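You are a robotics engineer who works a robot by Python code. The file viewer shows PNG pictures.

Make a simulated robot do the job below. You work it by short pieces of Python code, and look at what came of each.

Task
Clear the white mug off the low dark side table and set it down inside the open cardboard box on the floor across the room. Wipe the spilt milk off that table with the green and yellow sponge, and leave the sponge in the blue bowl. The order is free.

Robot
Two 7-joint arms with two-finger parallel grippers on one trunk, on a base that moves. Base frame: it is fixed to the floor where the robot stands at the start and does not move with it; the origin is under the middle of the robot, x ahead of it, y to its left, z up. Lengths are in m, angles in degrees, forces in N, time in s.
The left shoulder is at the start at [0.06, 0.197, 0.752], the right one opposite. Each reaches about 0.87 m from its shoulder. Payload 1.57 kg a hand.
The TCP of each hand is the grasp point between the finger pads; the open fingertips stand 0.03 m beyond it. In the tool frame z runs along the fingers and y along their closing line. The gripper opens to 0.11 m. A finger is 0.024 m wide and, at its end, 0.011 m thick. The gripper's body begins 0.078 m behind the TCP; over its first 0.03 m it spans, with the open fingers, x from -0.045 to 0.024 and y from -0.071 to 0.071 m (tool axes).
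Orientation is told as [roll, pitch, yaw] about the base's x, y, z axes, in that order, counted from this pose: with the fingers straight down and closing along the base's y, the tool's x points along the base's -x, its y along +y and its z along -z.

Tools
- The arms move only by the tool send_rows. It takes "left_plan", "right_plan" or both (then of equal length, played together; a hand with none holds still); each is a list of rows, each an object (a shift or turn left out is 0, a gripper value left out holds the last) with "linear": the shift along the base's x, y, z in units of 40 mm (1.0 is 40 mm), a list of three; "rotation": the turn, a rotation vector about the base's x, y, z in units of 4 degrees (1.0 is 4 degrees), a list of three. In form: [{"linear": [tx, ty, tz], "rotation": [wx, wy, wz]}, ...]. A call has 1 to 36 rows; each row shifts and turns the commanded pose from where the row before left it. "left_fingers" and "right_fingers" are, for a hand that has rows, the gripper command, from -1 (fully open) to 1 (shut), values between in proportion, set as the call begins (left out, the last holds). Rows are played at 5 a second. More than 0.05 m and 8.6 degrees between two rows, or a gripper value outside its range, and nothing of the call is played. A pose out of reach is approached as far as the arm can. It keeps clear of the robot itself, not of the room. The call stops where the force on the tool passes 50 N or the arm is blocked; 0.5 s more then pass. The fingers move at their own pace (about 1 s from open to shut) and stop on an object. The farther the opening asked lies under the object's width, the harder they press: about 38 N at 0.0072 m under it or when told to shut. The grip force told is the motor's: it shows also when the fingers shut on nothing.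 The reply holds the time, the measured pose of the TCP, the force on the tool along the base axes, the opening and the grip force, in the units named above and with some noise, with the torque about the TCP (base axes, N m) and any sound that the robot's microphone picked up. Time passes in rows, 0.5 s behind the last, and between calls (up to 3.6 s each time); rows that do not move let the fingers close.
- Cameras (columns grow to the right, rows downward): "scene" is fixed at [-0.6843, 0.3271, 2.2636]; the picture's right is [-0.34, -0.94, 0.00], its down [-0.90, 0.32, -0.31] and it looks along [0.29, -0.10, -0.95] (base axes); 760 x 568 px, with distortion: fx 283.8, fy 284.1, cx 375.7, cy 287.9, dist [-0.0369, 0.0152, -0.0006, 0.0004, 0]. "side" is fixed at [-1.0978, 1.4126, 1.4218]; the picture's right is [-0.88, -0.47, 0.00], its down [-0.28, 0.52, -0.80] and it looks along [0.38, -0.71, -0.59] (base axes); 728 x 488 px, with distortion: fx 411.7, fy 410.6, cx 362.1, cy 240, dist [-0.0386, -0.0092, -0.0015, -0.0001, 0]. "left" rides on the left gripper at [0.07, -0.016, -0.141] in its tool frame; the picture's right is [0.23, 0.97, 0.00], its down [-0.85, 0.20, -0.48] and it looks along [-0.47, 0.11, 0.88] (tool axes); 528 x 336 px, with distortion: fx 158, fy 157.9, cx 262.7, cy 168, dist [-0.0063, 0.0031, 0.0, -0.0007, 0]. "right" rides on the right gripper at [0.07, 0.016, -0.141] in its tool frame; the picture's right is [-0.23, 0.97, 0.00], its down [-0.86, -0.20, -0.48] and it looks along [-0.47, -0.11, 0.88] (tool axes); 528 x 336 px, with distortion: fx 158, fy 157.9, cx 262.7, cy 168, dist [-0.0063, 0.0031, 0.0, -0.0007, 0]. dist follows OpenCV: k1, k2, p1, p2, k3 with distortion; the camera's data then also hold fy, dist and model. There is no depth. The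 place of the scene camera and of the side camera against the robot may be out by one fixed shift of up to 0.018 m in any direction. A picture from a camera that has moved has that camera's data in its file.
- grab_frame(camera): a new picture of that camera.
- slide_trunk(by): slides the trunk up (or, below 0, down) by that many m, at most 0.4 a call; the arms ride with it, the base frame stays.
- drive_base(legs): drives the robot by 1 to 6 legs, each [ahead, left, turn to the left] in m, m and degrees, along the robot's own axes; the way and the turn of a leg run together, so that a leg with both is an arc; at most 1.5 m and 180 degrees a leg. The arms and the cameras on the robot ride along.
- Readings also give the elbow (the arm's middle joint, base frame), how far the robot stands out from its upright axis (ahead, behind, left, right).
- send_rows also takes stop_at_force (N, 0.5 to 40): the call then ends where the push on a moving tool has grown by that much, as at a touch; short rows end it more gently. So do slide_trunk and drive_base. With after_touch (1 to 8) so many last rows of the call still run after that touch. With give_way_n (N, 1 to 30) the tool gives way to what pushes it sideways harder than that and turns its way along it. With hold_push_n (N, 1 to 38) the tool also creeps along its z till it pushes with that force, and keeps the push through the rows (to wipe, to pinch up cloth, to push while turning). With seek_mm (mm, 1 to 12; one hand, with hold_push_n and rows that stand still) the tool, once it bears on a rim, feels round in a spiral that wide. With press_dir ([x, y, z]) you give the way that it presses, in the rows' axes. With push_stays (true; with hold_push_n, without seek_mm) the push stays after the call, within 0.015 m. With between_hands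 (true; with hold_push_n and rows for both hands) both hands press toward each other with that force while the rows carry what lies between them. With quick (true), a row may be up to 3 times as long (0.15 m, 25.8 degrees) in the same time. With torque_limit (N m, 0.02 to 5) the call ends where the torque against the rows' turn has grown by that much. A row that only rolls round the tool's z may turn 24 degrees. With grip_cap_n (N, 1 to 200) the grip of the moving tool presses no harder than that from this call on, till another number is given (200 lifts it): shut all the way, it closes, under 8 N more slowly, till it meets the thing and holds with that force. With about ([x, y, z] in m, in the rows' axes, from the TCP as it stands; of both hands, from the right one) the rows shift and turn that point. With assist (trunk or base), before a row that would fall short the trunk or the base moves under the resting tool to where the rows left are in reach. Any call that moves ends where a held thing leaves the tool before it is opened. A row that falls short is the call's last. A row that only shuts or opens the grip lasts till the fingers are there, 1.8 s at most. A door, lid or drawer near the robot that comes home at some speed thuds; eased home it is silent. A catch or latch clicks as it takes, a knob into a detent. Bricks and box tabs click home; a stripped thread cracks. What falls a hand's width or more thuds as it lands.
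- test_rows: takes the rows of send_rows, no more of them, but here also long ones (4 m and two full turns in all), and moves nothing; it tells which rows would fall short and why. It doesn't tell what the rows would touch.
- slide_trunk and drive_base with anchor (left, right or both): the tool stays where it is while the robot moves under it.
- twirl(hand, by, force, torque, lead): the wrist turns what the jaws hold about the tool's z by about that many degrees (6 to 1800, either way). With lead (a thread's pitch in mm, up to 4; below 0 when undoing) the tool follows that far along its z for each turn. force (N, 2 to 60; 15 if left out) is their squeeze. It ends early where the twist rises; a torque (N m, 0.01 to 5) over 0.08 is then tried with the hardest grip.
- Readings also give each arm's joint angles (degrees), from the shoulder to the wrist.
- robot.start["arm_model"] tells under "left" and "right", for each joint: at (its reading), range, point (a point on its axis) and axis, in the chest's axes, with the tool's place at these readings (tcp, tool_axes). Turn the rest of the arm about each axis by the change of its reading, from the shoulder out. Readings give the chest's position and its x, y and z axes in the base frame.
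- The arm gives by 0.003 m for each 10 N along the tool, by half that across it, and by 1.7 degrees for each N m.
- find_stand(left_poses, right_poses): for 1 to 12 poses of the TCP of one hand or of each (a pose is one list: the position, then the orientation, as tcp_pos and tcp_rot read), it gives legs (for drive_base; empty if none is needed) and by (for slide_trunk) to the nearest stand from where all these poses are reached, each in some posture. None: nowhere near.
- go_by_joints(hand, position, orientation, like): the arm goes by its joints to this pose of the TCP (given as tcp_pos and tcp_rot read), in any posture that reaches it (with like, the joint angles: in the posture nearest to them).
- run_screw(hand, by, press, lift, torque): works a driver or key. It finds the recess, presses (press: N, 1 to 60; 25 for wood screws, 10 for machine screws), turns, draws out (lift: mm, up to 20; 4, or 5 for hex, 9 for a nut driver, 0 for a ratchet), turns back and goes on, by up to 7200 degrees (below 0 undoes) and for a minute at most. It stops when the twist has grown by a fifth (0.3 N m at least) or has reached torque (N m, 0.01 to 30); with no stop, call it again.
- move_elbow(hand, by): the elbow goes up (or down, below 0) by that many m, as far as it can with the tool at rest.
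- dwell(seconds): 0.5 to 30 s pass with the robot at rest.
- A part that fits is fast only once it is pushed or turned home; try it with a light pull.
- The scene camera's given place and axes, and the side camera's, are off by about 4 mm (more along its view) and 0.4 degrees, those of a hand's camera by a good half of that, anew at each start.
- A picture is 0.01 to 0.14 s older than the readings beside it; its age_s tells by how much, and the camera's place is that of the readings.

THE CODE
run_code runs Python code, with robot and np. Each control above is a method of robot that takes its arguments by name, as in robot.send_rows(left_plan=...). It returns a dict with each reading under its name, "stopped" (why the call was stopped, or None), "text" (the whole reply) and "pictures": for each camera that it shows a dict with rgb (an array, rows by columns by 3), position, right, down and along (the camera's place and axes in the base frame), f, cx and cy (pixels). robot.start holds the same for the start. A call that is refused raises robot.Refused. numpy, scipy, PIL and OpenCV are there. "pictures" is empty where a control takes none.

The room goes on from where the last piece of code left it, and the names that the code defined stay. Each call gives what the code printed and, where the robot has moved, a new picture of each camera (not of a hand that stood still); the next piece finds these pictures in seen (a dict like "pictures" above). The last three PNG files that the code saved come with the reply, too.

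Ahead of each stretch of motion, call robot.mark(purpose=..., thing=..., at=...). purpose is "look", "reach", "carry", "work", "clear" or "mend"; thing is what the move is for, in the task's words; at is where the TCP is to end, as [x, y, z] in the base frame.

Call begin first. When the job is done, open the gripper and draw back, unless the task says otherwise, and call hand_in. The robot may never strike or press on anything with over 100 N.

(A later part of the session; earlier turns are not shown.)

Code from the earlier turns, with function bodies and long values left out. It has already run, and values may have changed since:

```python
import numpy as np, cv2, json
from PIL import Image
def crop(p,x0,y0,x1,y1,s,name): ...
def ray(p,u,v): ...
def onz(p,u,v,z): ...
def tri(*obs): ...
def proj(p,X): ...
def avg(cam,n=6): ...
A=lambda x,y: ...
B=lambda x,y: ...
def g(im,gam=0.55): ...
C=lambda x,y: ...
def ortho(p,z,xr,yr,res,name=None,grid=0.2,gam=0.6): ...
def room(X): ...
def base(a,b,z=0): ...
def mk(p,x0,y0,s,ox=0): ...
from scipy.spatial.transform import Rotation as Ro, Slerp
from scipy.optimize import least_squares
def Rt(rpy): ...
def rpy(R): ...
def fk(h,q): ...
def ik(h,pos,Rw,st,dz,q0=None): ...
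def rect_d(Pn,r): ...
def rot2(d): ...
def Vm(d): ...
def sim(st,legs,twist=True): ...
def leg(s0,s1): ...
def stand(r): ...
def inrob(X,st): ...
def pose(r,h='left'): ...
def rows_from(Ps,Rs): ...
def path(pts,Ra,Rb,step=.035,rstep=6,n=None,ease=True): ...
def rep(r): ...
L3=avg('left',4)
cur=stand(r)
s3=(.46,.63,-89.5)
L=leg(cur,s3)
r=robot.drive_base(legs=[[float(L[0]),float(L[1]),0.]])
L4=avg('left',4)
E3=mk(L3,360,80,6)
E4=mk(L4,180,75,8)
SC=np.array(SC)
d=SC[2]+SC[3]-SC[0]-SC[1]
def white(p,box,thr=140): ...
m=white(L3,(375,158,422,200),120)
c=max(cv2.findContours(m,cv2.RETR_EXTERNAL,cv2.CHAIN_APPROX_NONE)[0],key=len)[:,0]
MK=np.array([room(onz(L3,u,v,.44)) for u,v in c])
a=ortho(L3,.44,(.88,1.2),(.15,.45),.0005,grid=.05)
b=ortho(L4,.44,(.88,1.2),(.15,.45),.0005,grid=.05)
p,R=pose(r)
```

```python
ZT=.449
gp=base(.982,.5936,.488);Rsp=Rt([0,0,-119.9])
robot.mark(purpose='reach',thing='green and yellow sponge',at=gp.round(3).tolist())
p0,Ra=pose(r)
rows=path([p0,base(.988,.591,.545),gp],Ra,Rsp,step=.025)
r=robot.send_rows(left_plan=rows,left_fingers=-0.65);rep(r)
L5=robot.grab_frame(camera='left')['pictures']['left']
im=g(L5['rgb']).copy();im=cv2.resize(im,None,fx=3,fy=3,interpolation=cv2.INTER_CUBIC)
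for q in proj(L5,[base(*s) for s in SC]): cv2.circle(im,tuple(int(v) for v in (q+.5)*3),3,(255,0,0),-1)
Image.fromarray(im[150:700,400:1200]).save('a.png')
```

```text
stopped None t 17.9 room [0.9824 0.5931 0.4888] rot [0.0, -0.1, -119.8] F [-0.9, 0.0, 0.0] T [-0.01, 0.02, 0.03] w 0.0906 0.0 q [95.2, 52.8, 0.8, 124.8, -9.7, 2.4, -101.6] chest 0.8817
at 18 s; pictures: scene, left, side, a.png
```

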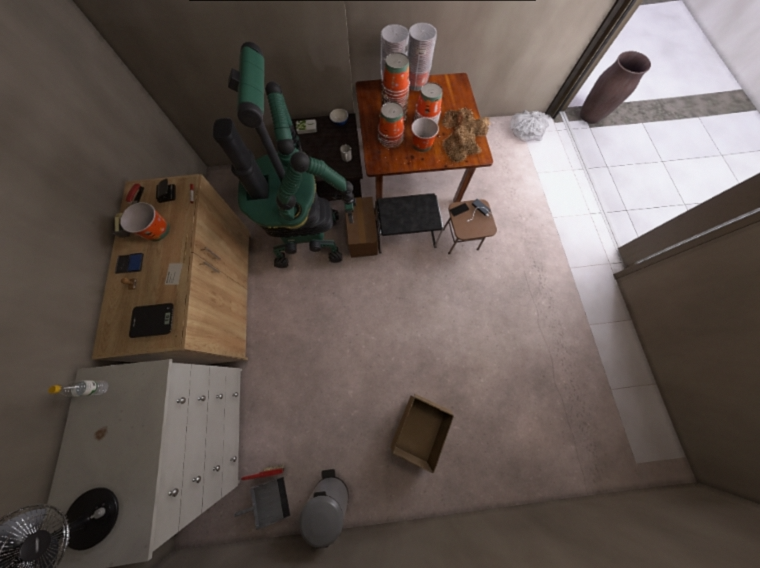

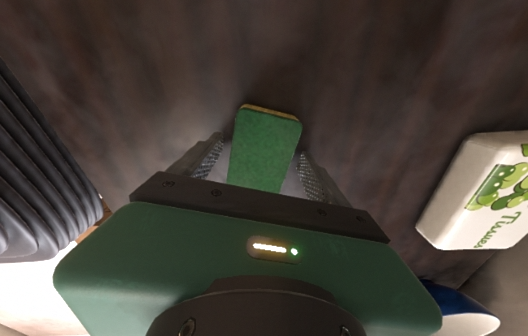

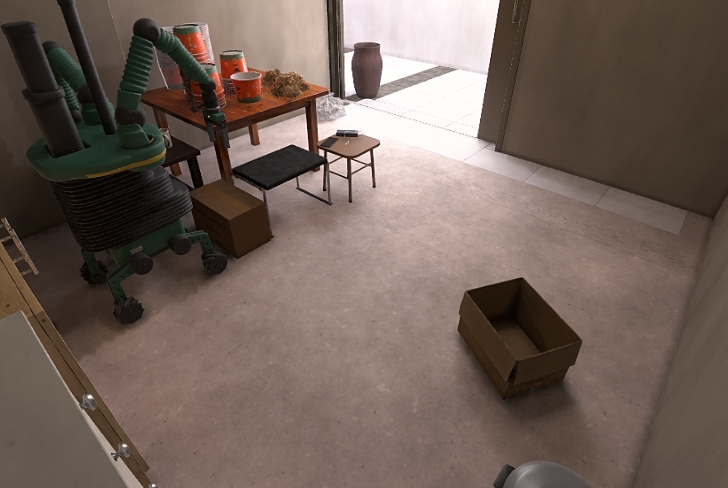

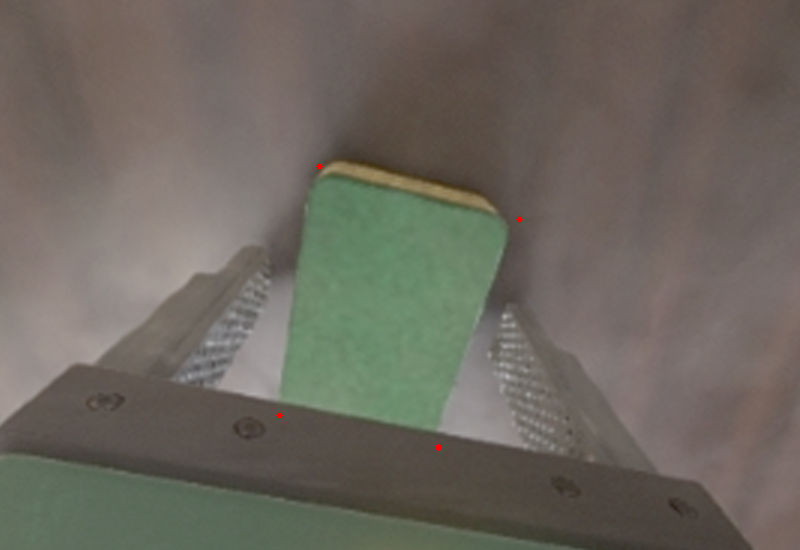

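```python
L5=avg('left',4)
def green_edges(p,z,c,yaw):
    u=np.array([np.cos(np.radians(yaw)),np.sin(np.radians(yaw)),0]);v=np.array([-u[1],u[0],0])
    im=p['rgb'].astype(np.float32);G=(im[...,1]-im[...,0])/(im.sum(2)+20)
    from scipy.ndimage import map_coordinates
    out=[]
    for s in (-.032,-.025,-.018,-.01,0,.01):
        t=np.arange(-.042,.042,.0002);W=np.array([c[0],c[1],z])+s*u+t[:,None]*v
        q=proj(p,W);val=map_coordinates(G,[q[:,1],q[:,0]],order=1);th=(np.median(val[150:270])+np.median(np.r_[val[:15],val[-15:]]))/2
        k=np.where(val>th)[0];out.append((t[k[0]],t[k[-1]]))
    o=np.mean(out,0);return o.round(4),(o[1]-o[0]).round(4)
for z in (.479,.476,.473,.47):
    print(z,green_edges(L4,z,gp,-119.9),green_edges(L5,z,gp,-119.9))
```

```text
0.479 (array([-0.0316,  0.0312]), np.float64(0.0628)) (array([-0.0336,  0.0297]), np.float64(0.0632))
0.476 (array([-0.0322,  0.0314]), np.float64(0.0636)) (array([-0.034 ,  0.0306]), np.float64(0.0646))
0.473 (array([-0.0328,  0.0316]), np.float64(0.0644)) (array([-0.0344,  0.0315]), np.float64(0.0659))
0.47 (array([-0.0333,  0.0318]), np.float64(0.0651)) (array([-0.0347,  0.0325]), np.float64(0.0672))
at 18 s; pictures: none, as the robot has not moved
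```

```python
r=robot.send_rows(left_plan=[{}],left_fingers=1,grip_cap_n=18);rep(r)
uu=np.array([np.cos(np.radians(-119.9)),np.sin(np.radians(-119.9)),0]);vv=np.array([-uu[1],uu[0],0])
MKb=np.array([onz(L3,u,v,ZT) for u,v in c]);mu=MKb@uu;mv=MKb@vv
mc=uu*(mu.min()+mu.max())/2+vv*(mv.min()+mv.max())/2;print('milk',room(mc),np.ptp(mu),np.ptp(mv))
p0,Ra=pose(r)
def poly(pts,n,sm=.02):
    pts=np.array(pts,float);d=np.r_[0,np.cumsum(np.linalg.norm(np.diff(pts,axis=0),axis=1))]
    s=np.linspace(0,d[-1],int(d[-1]/.001)+1);Q=np.stack([np.interp(s,d,pts[:,k]) for k in range(3)],1)
    k=int(sm/.002);Qp=np.vstack([2*Q[0]-Q[k:0:-1],Q,2*Q[-1]-Q[-2:-k-2:-1]])
    Q=np.stack([np.convolve(Qp[:,j],np.ones(2*k+1)/(2*k+1),'valid') for j in range(3)],1)
    d=np.r_[0,np.cumsum(np.linalg.norm(np.diff(Q,axis=0),axis=1))];s=np.linspace(0,d[-1],n+1)
    return np.stack([np.interp(s,d,Q[:,k]) for k in range(3)],1)
W=lambda u,v:mc+u*uu+v*vv+[0,0,p0[2]]
WP=poly([p0,W(-.085,.027),W(.06,.027),W(.06,-.027),W(-.06,-.027),W(-.06,0),W(.11,0)],36)
wrows=rows_from(WP,[Ra]*37);print(np.linalg.norm(WP[1]-WP[0]),robot.test_rows(left_plan=wrows)['text'])
```

```text
stopped None t 22.3 room [0.9815 0.5933 0.49  ] rot [-0.2, 0.2, -119.7] F [-0.4, 0.6, 3.0] T [-0.02, 0.01, 0.0] w 0.0357 11.3 q [94.3, 52.8, 0.4, 124.7, -9.7, 2.7, -101.1] chest 0.8811
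milk [0.8913 0.4933 0.    ] 0.08620014804464848 0.08256132421975315
0.015195470432373195 every row is in reach
at 22 s; pictures: scene, left, side
```

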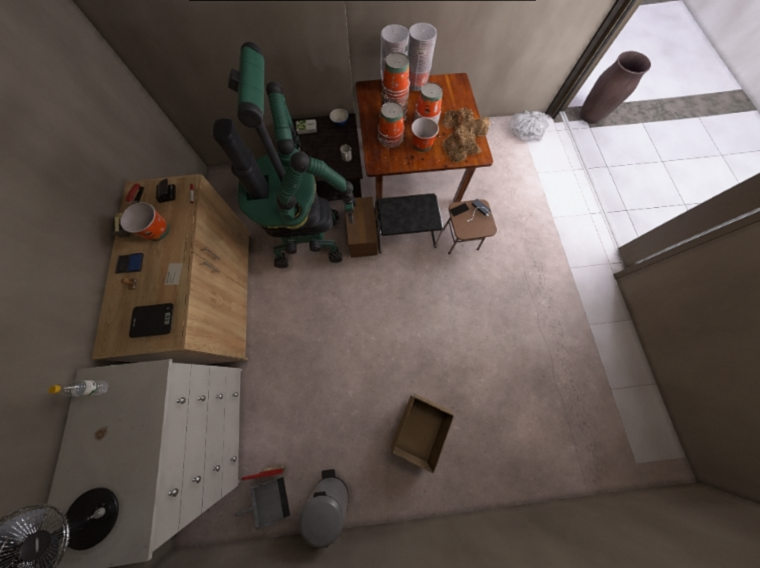

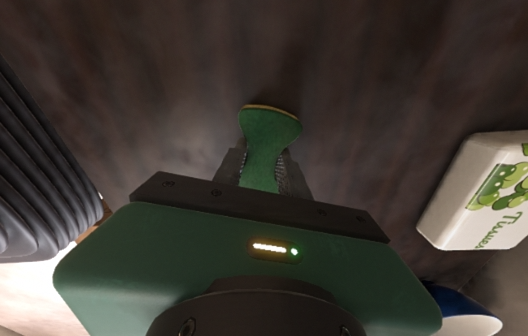

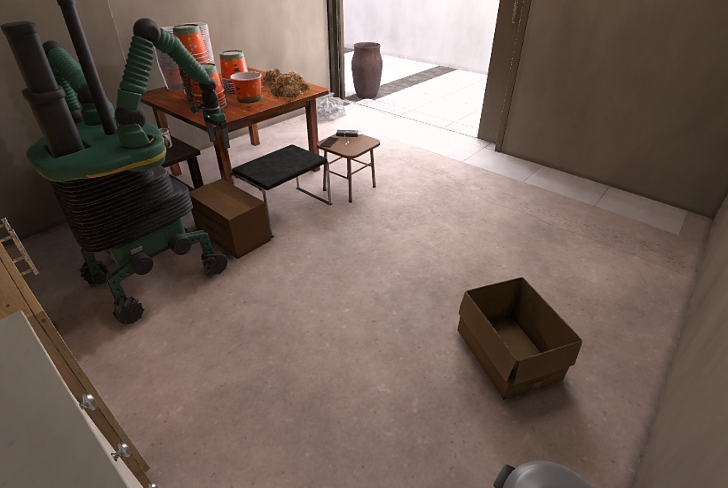

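```python
q=robot.grab_frame(camera='left');print(q['text'])
L6=avg('left',4);crop(g(L6['rgb']),200,85,340,205,7,'a.png')
```

```text
taken
at 22 s; pictures: a.png
```

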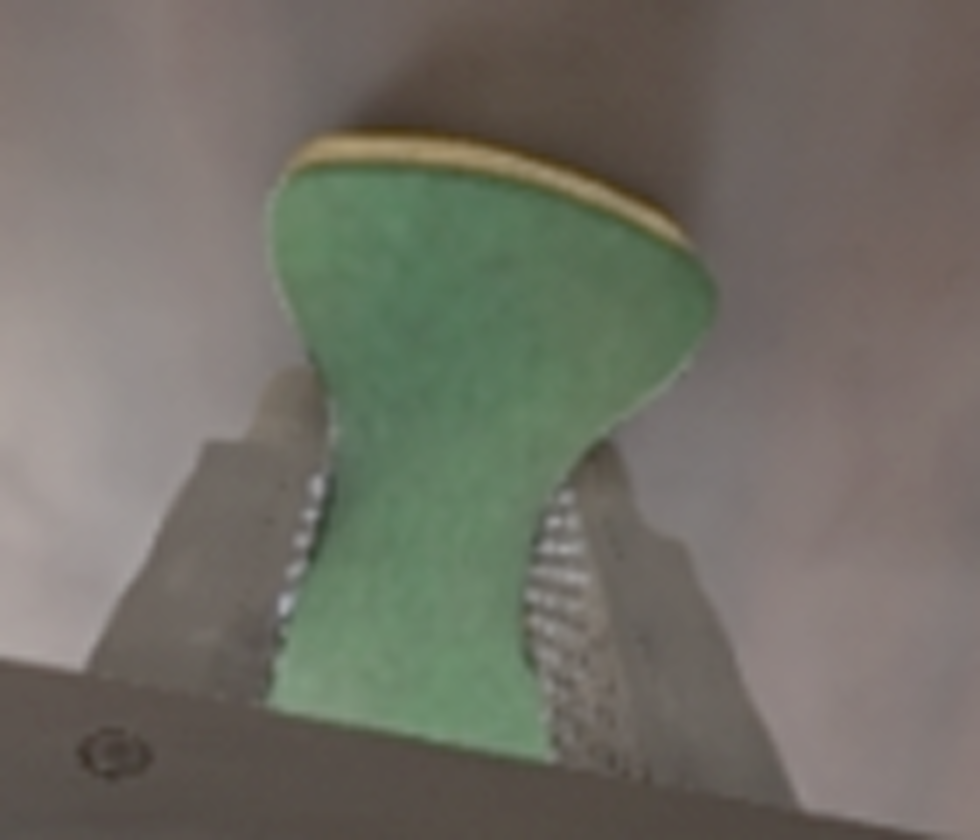

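```python
WP=poly([p0,W(-.085,.025),W(.06,.025),W(.06,-.025),W(-.06,-.025),W(-.06,0),W(.11,0)],36)
wrows=rows_from(WP,[Ra]*37)
robot.mark(purpose='work',thing='spilt milk',at=WP[-1].round(3).tolist())
r=robot.send_rows(left_plan=wrows,left_fingers=0.29,hold_push_n=5);rep(r);print(r['text'])
L7=avg('left',4);crop(g(L7['rgb']),130,0,400,210,4,'a.png')
```

```text
stopped None t 29.9 room [0.86   0.3891 0.4857] rot [-0.1, 0.4, -120.0] F [1.7, 3.3, 4.6] T [0.08, -0.03, -0.03] w 0.0407 9.1 q [47.5, 52.6, 0.8, 134.4, 8.5, -6.8, -72.4] chest 0.8811
time: 29.9
left_tcp_pos: [0.9258, 0.1841, 0.4857]
left_tcp_rot: [-0.1, 0.4, -120.0]
left_ft_force: [1.7, 3.3, 4.6]
left_torque: [0.08, -0.03, -0.03]
left_gripper_width: 0.0407
left_grasp_force: 9.1
left_joint angles: [47.5, 52.6, 0.8, 134.4, 8.5, -6.8, -72.4]
left_elbow: [0.9281, 0.1854, 1.0445]
right_tcp_pos: [0.3295, 0.1448, 0.6739]
right_tcp_rot: [-0.1, 0.2, -102.9]
right_ft_force: [-0.2, -0.3, 0.2]
right_torque: [0.02, 0.02, 0.0]
right_gripper_width: 0.11
right_grasp_force: 0.2
right_joint angles: [-2.9, 22.2, -0.2, 124.0, 0.0, 33.8, 2.7]
right_elbow: [0.3662, 0.3434, 1.1571]
left joints allow a turn about the tool's z of: [220.0, -360.0]
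trunk travel left (down, up): [-0.377, 0.613]
robot x, y, heading: [0.5984, 0.5095, -103.0]
stands out: [0.458, 0.321, 0.473, 0.286]
chest position: [0.5992, 0.5065, 0.8811]
chest axes: [[-0.2251, -0.9743, -0.0016], [0.9743, -0.2251, -0.0005], [0.0001, -0.0017, 1.0]]
at 30 s; pictures: scene, left, side, a.png
```

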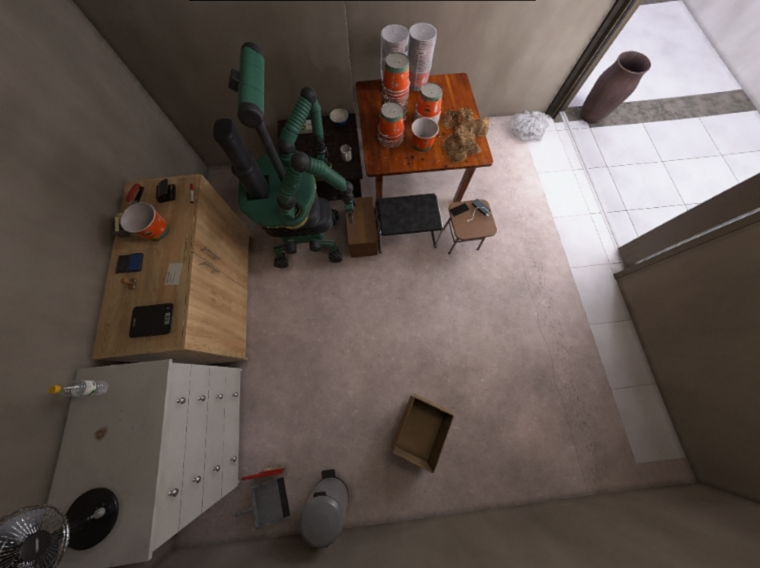

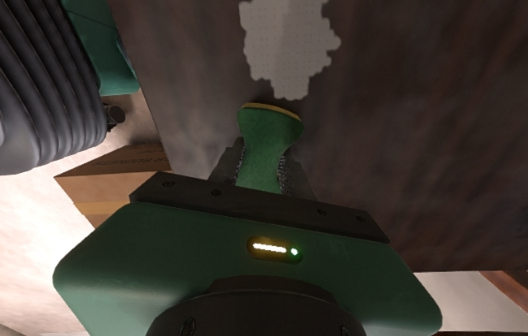

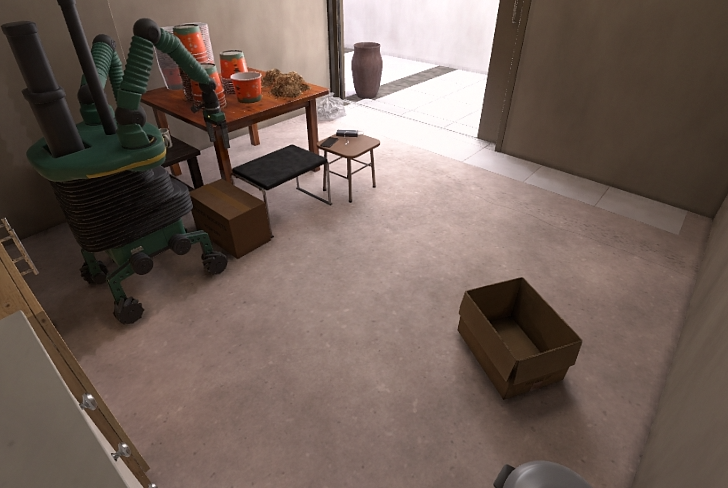

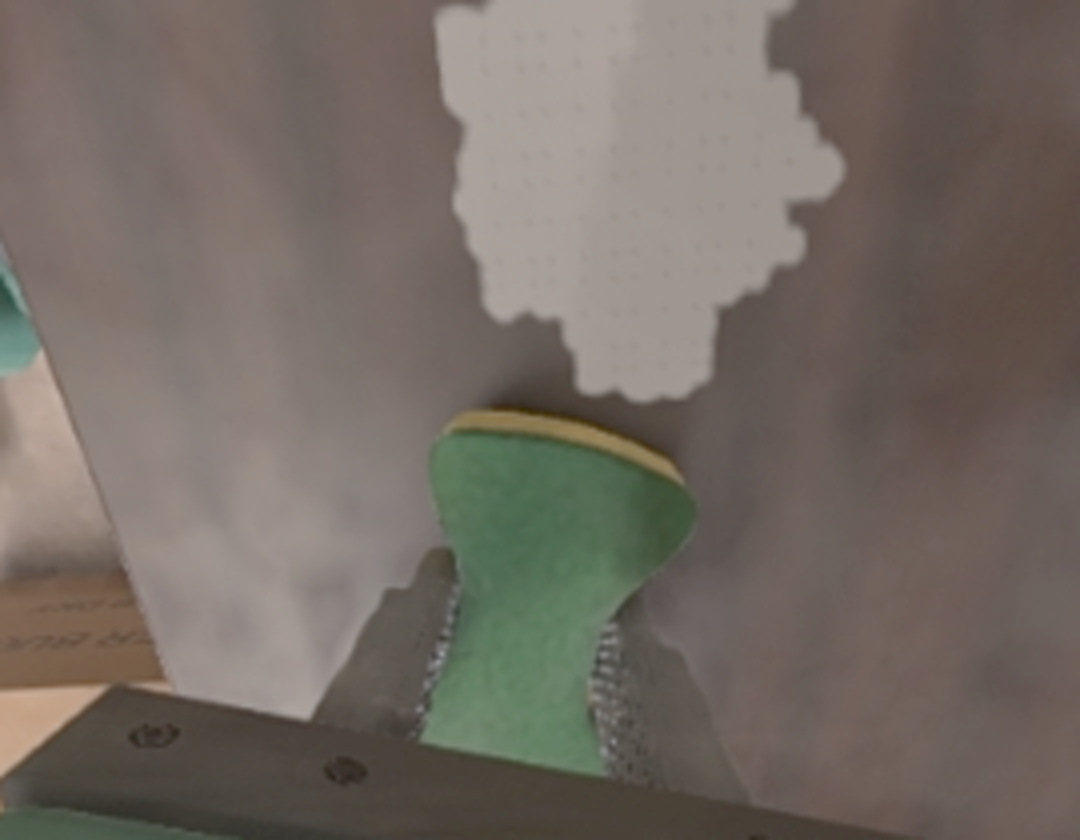

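```python
from scipy.ndimage import map_coordinates
def uvmap(p,name=None,h=.1,res=.00025,gain=1.6):
    t=np.arange(-h,h,res);V,U=np.meshgrid(t,t)
    X=mc+U.reshape(-1,1)*uu+V.reshape(-1,1)*vv+[0,0,ZT]
    Q=X-np.array(p['position']);c=np.stack([Q@p['right'],Q@p['down'],Q@p['along']],1)
    x=c[:,0]/c[:,2];y=c[:,1]/c[:,2];r2=x*x+y*y;k1,k2,p1,p2,k3=p['dist'];rad=1+k1*r2+k2*r2*r2
    u=p['f']*x*rad+p['cx'];v=p['fy']*y*rad+p['cy']
    im=cv2.remap(p['rgb'],u.reshape(U.shape).astype(np.float32),v.reshape(U.shape).astype(np.float32),cv2.INTER_LINEAR)
    if name: Image.fromarray(np.clip(im*gain,0,255).astype(np.uint8)).save(name)
    return im
im=uvmap(L7,'a.png');print(im[390:410,160:640:16,1].mean(0).round())
print(L4['rgb'][172,214],L4['rgb'][100,200],L3['rgb'][179,398])
```

```text
[ 49.  47.  46.  45.  73. 102. 111. 111. 110. 110. 111. 111. 109. 104.
  98.  97.  98.  98.  97.  96.  96.  96.  94.  96.  68.  40.  37.  39.
  40.  38.]
[255 255 255] [85 70 65] [206 200 200]
at 30 s; pictures: a.png
```

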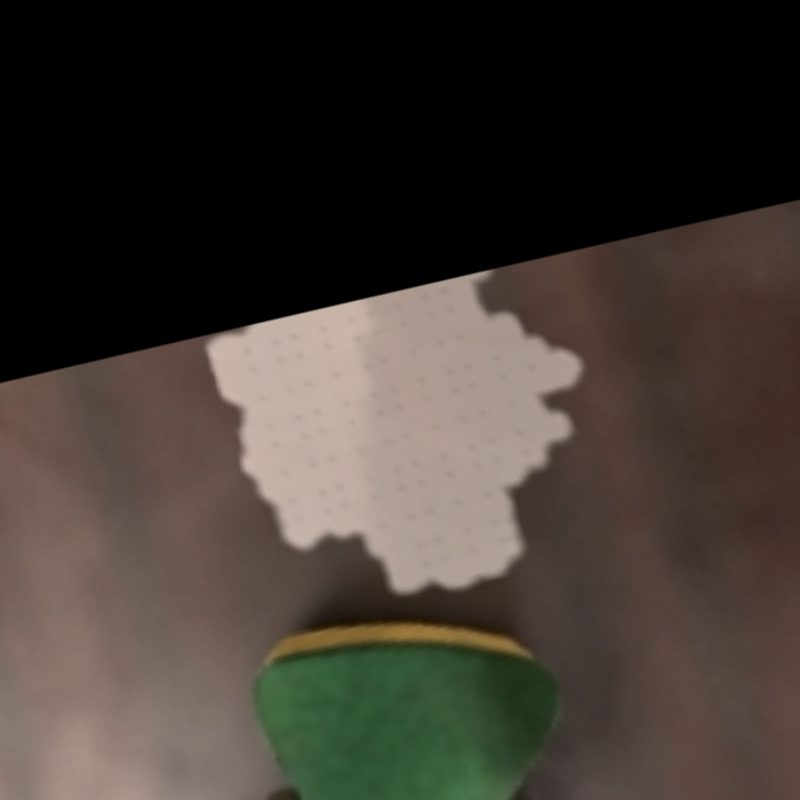

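```python
def grid(im):
    for y in range(330,560,40): print(y,[int(im[y-8:y+8,x-8:x+8,1].mean()) for x in (180,280,310,340,400,430,460,490,620)])
grid(im)
r=robot.dwell(seconds=2);rep(r)
L8=avg('left',4);im2=uvmap(L8);grid(im2)
Image.fromarray(np.clip((np.hstack([im[200:650,150:650,1],im2[200:650,150:650,1]]).astype(float)-60)*4.2,0,255).astype(np.uint8)).save('a.png')
```

```text
330 [0, 111, 112, 113, 96, 95, 95, 94, 32]
370 [45, 109, 110, 109, 97, 97, 95, 95, 35]
410 [48, 110, 109, 109, 97, 97, 96, 96, 39]
450 [48, 109, 108, 109, 99, 98, 99, 97, 37]
490 [51, 110, 110, 107, 98, 98, 98, 97, 38]
530 [55, 68, 111, 100, 100, 99, 98, 98, 38]
stopped None t 31.9 room [0.8601 0.3892 0.4857] rot [-0.1, 0.3, -120.0] F [1.7, 3.5, 4.2] T [0.04, -0.05, -0.01] w 0.0407 8.8 q [47.7, 52.6, 0.9, 134.4, 8.4, -6.9, -72.4] chest 0.8811
330 [0, 109, 110, 111, 96, 95, 94, 94, 35]
370 [49, 109, 110, 109, 96, 95, 93, 94, 39]
410 [53, 108, 108, 108, 96, 96, 94, 94, 43]
450 [53, 107, 108, 108, 98, 97, 97, 96, 42]
490 [56, 109, 108, 107, 97, 96, 96, 95, 41]
530 [61, 69, 109, 100, 99, 96, 95, 96, 41]
at 32 s; pictures: scene, side, a.png
```

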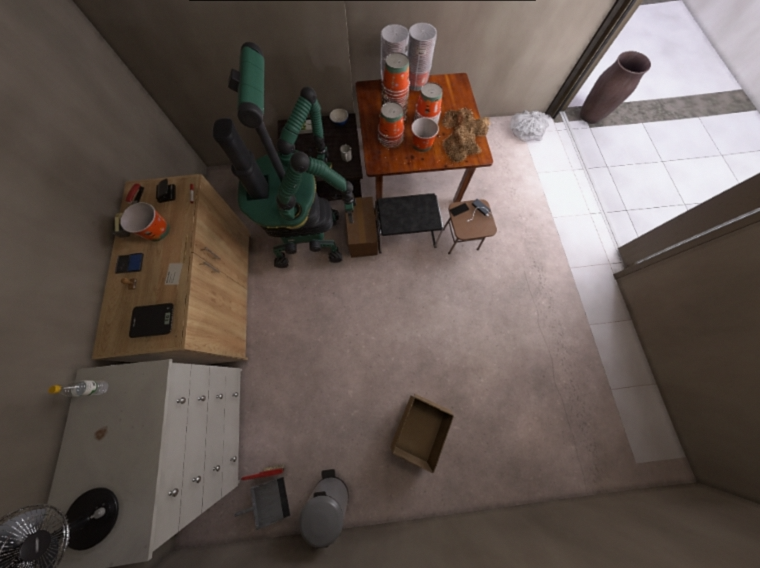

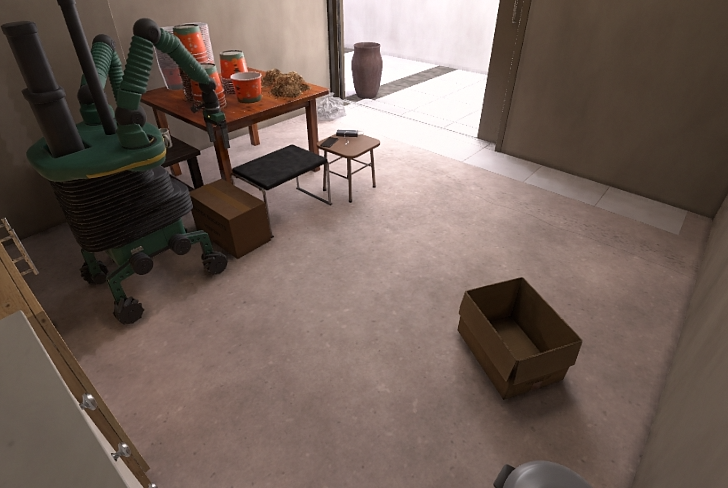

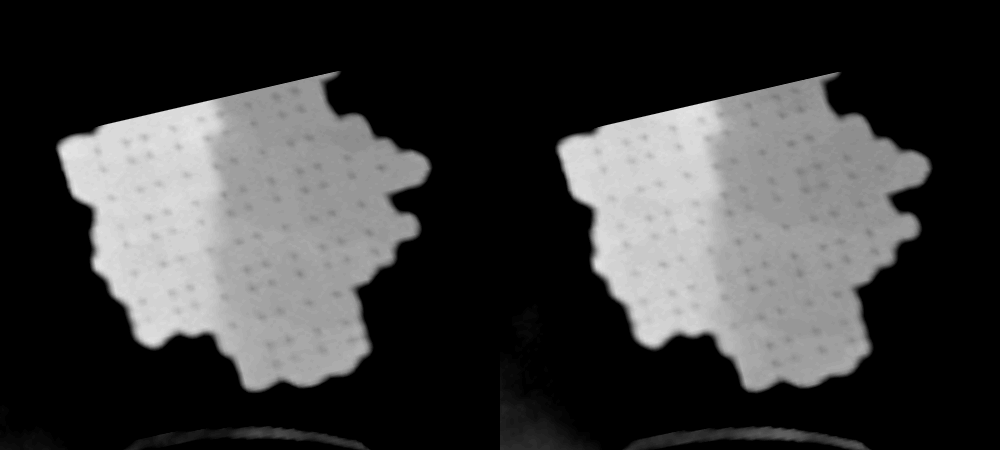

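```python
r=robot.dwell(seconds=7);rep(r)
L9=avg('left',4);im3=uvmap(L9,'a.png');grid(im3)
```

```text
stopped None t 38.9 room [0.8601 0.3892 0.4857] rot [-0.1, 0.3, -120.0] F [1.9, 2.8, 5.1] T [0.09, -0.05, 0.03] w 0.0407 8.9 q [47.7, 52.6, 0.9, 134.4, 8.4, -6.9, -72.4] chest 0.8811
330 [0, 78, 79, 82, 69, 67, 67, 65, 34]
370 [48, 76, 76, 76, 68, 67, 65, 65, 38]
410 [51, 76, 76, 77, 67, 66, 65, 65, 41]
450 [51, 77, 75, 76, 68, 66, 66, 65, 41]
490 [55, 78, 76, 75, 68, 66, 64, 64, 40]
530 [60, 57, 77, 72, 68, 66, 65, 65, 40]
at 39 s; pictures: scene, side, a.png
```

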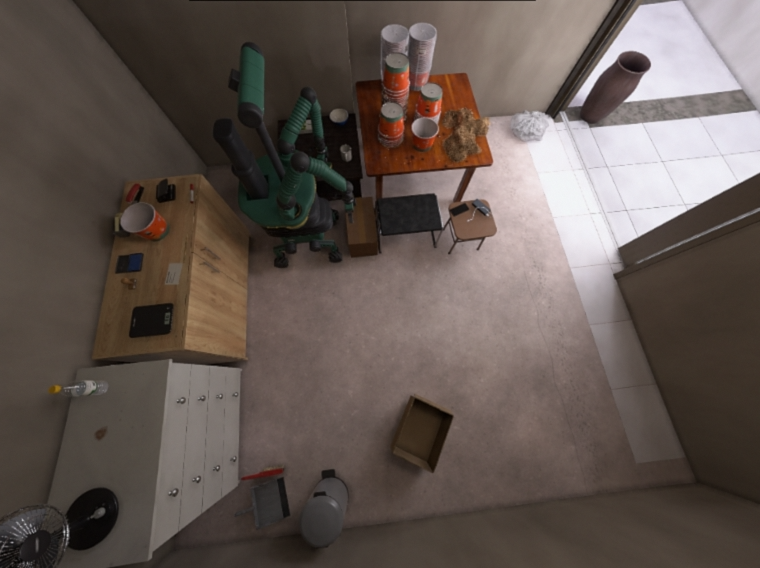

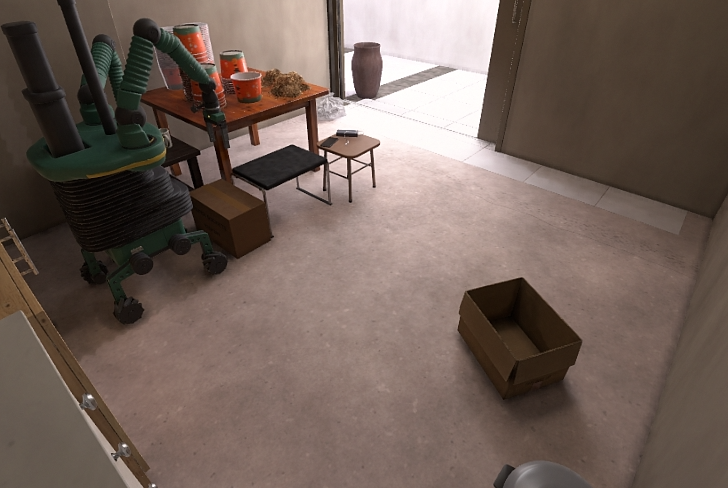

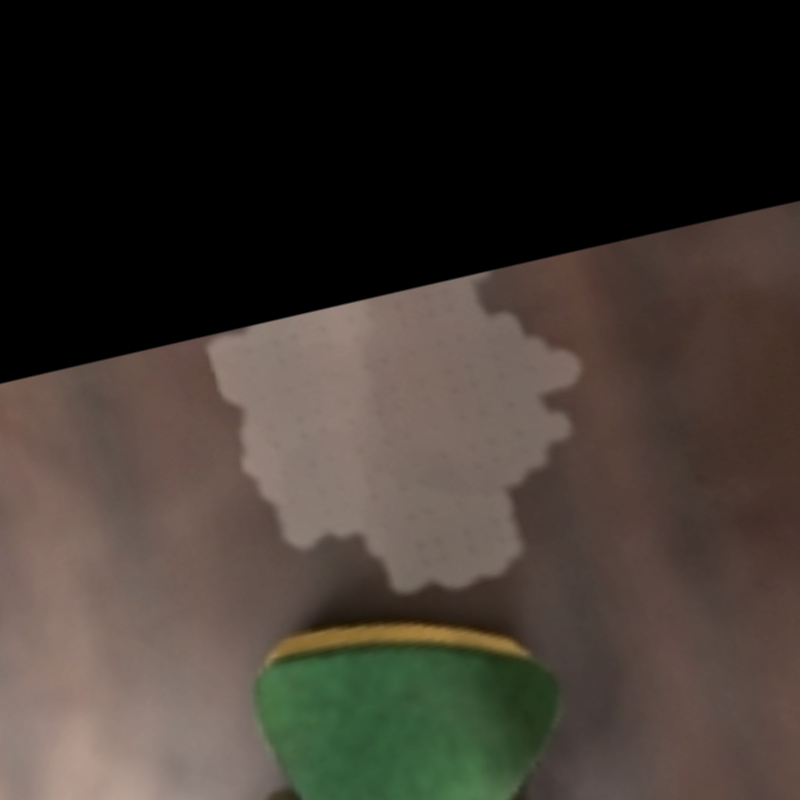

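```python
bowl=base(1.295,.244,.52)
robot.mark(purpose='carry',thing='green and yellow sponge',at=base(1.282,.251,.533).round(3).tolist())
p0,Ra=pose(r);Rbowl=Rt([0,-25,-41])
Rmid=Slerp([0,1],Ro.from_matrix([Ra,Rbowl]))(.17).as_matrix()
pm=base(.93,.39,.565)
rows1=rows_from([p0,p0+[0,0,.012]],[Ra,Ra])+path([p0+[0,0,.012],base(.88,.39,.535),pm],Ra,Rmid,n=4,ease=False)
rows2=path([pm,base(1.1,.335,.615),base(1.265,.26,.60)],Rmid,Rbowl,step=.035)
rows3=path([base(1.265,.26,.60),base(1.282,.251,.533)],Rbowl,Rbowl,n=4)
t=robot.test_rows(left_plan=rows1+rows2+rows3);print(t['text'])
r=robot.send_rows(left_plan=rows1);rep(r)
L10=avg('left',4);uvmap(L10,'a.png',h=.16,res=.0004);
```

```text
every row is in reach
stopped None t 41.1 room [0.9298 0.3879 0.5636] rot [2.8, -3.9, -107.0] F [0.6, 0.8, -0.3] T [0.01, -0.03, -0.01] w 0.0461 6.6 q [59.2, 37.4, 2.3, 133.4, 8.6, 5.0, -69.8] chest 0.881
at 41 s; pictures: scene, left, side, a.png
```

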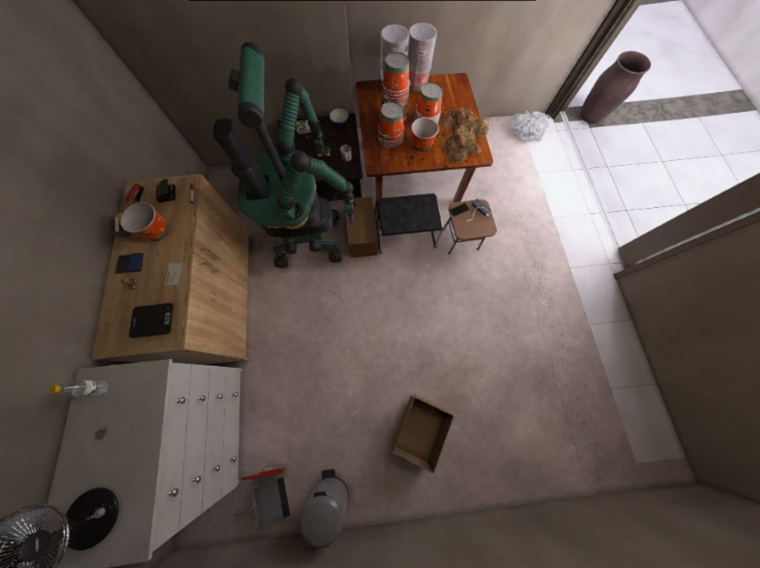

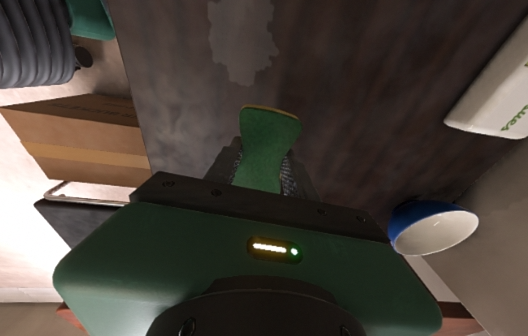

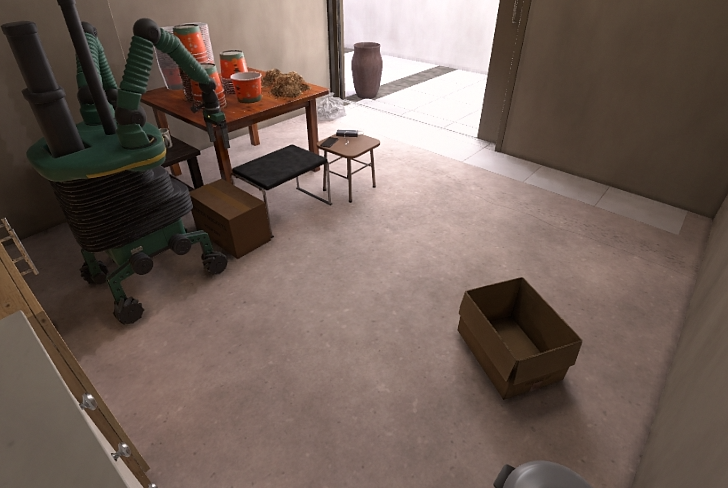

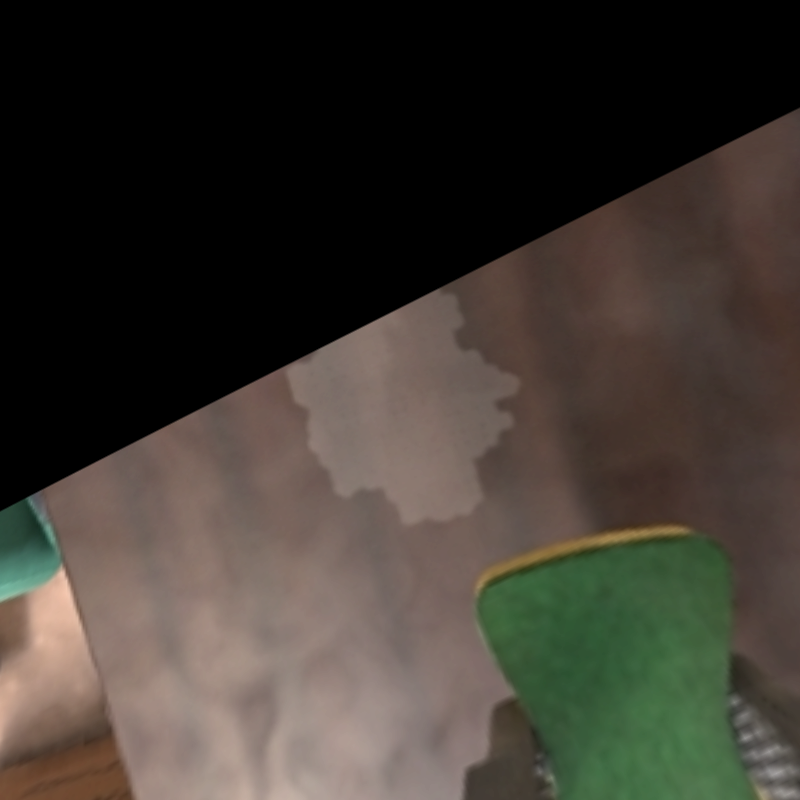

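```python
def circ(c,r,n=90): t=np.linspace(0,2*np.pi,n);return np.array(c)+np.c_[r*np.cos(t),r*np.sin(t),0*t]
def over(p,box,s,curves,gam=.6):
    x0,y0,x1,y1=box;im=cv2.resize(g(p['rgb'],gam)[y0:y1,x0:x1],None,fx=s,fy=s,interpolation=cv2.INTER_CUBIC)
    for cv in curves:
        for q in proj(p,cv): cv2.circle(im,(int((q[0]-x0+.5)*s),int((q[1]-y0+.5)*s)),1,(255,0,0),-1)
    return im
Image.fromarray(over(L10,(375,185,495,270),9,[circ(bowl,.076)])).save('a.png')
Image.fromarray(np.hstack([over(L5,(410,266,510,336),6,[circ(bowl,.076)]),over(L4,(360,220,460,290),6,[circ(bowl,.076)])])).save('b.png')
```

```text
at 41 s; pictures: a.png, b.png
```

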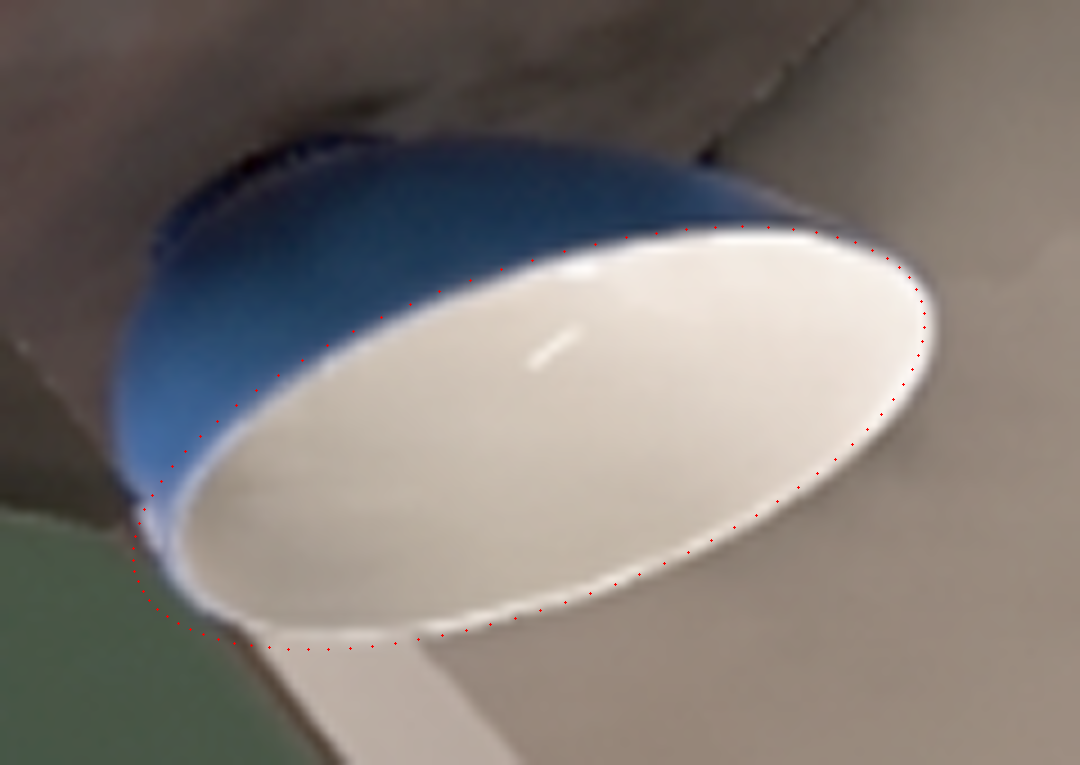

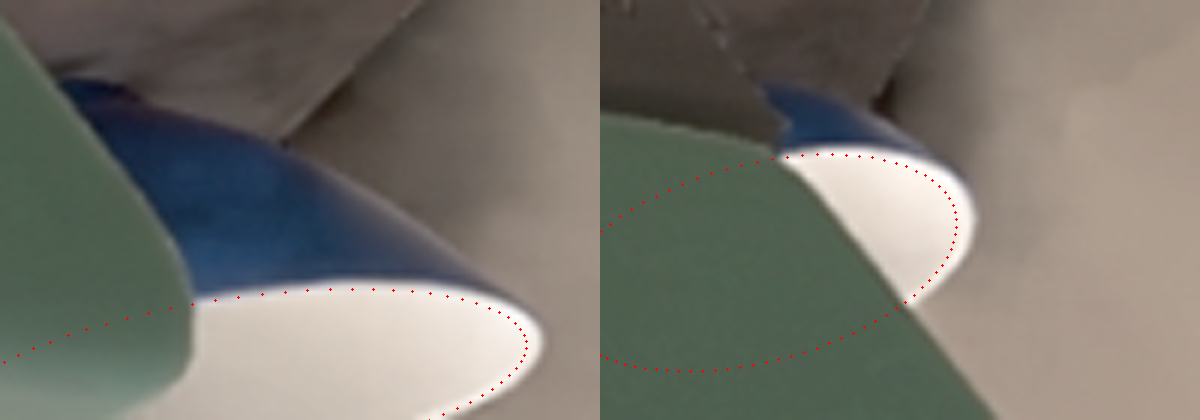

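```python
def fitcirc(obs,x0):
    def f(x): return [np.linalg.norm(onz(*o,x[2])[:2]-x[:2])-x[3] for o in obs]
    s=least_squares(f,x0);return s.x,np.abs(s.fun).max()
F1=mk(L10,375,185,9);F2=mk(L5,410,266,6);F3=mk(L4,360,220,6,600)
bobs=[F1(*q) for q in [(168,530),(230,425),(400,315),(600,248),(760,228),(900,262),(937,325),(880,425),(700,552),(500,622),(330,642),(215,612)]]+[F2(*q) for q in [(200,298),(370,279),(500,302),(543,342),(480,402)]]+[F3(*q) for q in [(840,146),(940,167),(976,218),(930,290)]]
x,e=fitcirc(bobs,[*bowl,.075]);print(room(x[:3]),x[3],e)
assert np.linalg.norm(x[:3]-bowl)<.025
bowl=x[:3].copy();fw=np.array([np.cos(np.radians(-41)),np.sin(np.radians(-41)),0])
pb=bowl-.014*fw;pb[2]=.532;pa=bowl-.03*fw;pa[2]=.595
p0,Ra=pose(r)
rows2=path([p0,base(1.1,.335,.612),pa],Ra,Rbowl,step=.035)
t=robot.test_rows(left_plan=rows2+path([pa,pb],Rbowl,Rbowl,n=4));print(t['text'])
if 'every row' in t['text']:
    robot.mark(purpose='carry',thing='green and yellow sponge',at=pb.round(3).tolist())
    r=robot.send_rows(left_plan=rows2);rep(r)
    L11=avg('left',4);Image.fromarray(over(L11,(130,0,400,220),4,[circ(bowl,x[3])])).save('a.png')
```

```text
[1.3034 0.244  0.5181] 0.07546320530999909 0.0025344316479274515
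every row is in reach
stopped None t 44.5 room [1.2771 0.2593 0.5949] rot [-0.2, -24.8, -41.0] F [-0.3, -0.4, -0.4] T [-0.01, -0.03, -0.03] w 0.0401 7.9 q [55.0, 71.1, -18.8, 53.2, 29.4, 34.2, -16.6] chest 0.8812
at 45 s; pictures: scene, left, side, a.png
```

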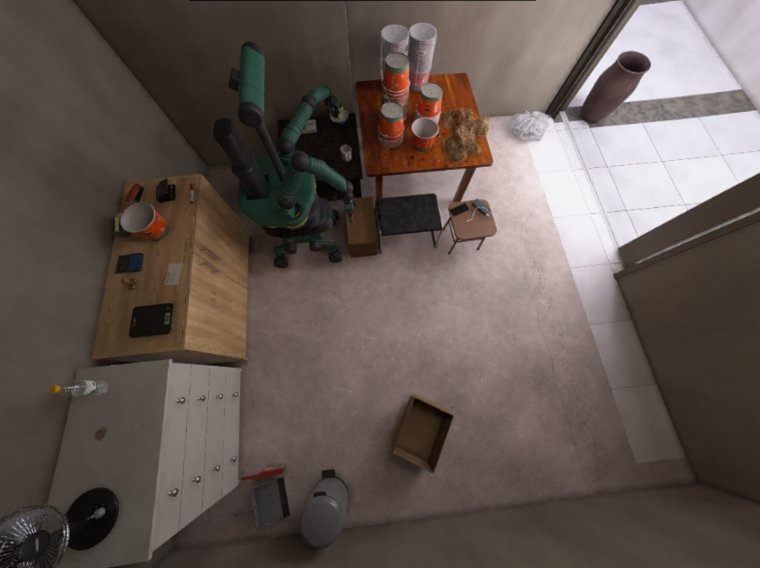

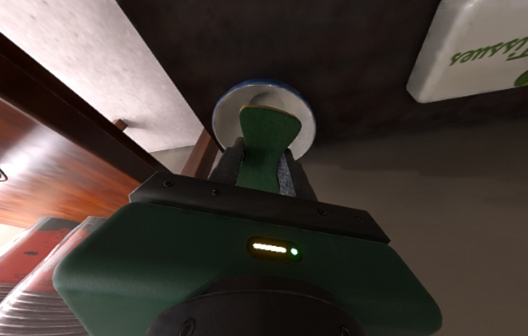

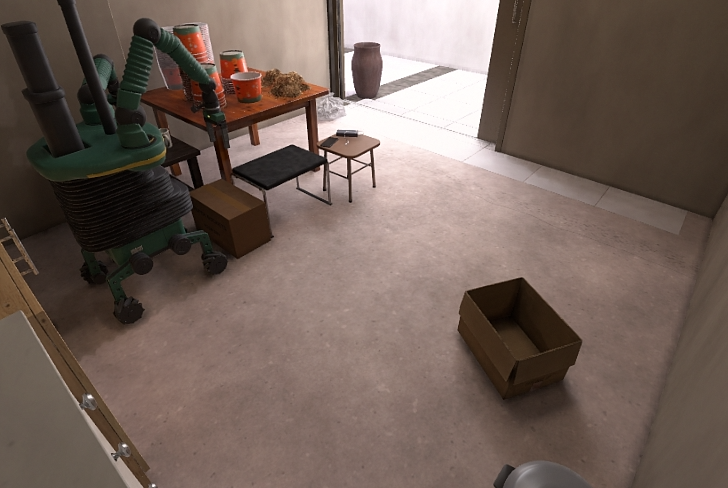

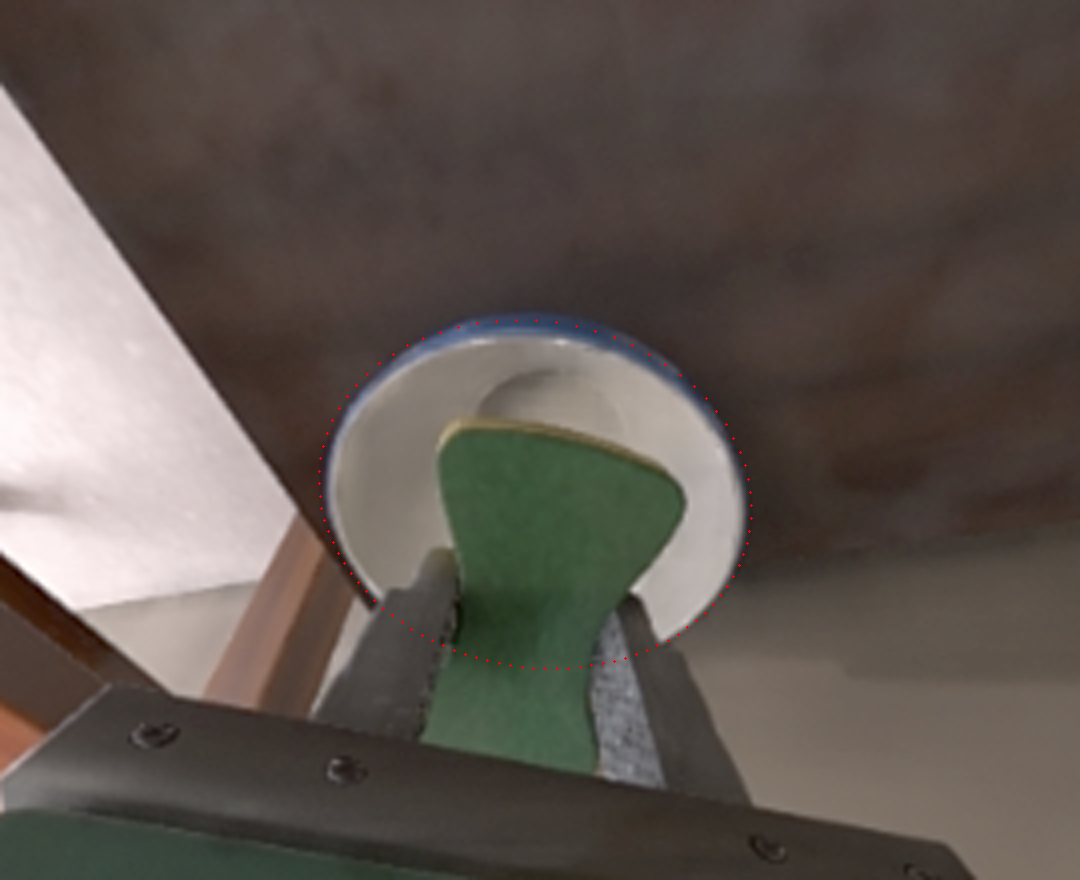

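```python
p0,Ra=pose(r);pb=bowl-.012*fw;pb[2]=.526
rows=path([p0,pb],Ra,Rbowl,n=8,ease=False)
t=robot.test_rows(left_plan=rows);print(t['text'])
if 'every row' in t['text']:
    r=robot.send_rows(left_plan=rows,stop_at_force=1.5);rep(r)
    L12=avg('left',4);Image.fromarray(over(L12,(130,0,400,220),4,[circ(bowl,x[3])])).save('a.png')
    sc2=avg('scene',4);crop(g(sc2['rgb']),290,85,370,175,10,'b.png')
```

```text
every row is in reach
stopped None t 48.4 room [1.2933 0.25   0.5284] rot [0.0, -25.1, -40.6] F [-0.4, 0.1, 0.4] T [0.03, -0.01, 0.01] w 0.0401 8.3 q [57.0, 86.7, -20.4, 33.4, 28.4, 37.1, -10.7] chest 0.8812
at 48 s; pictures: scene, left, side, a.png, b.png
```

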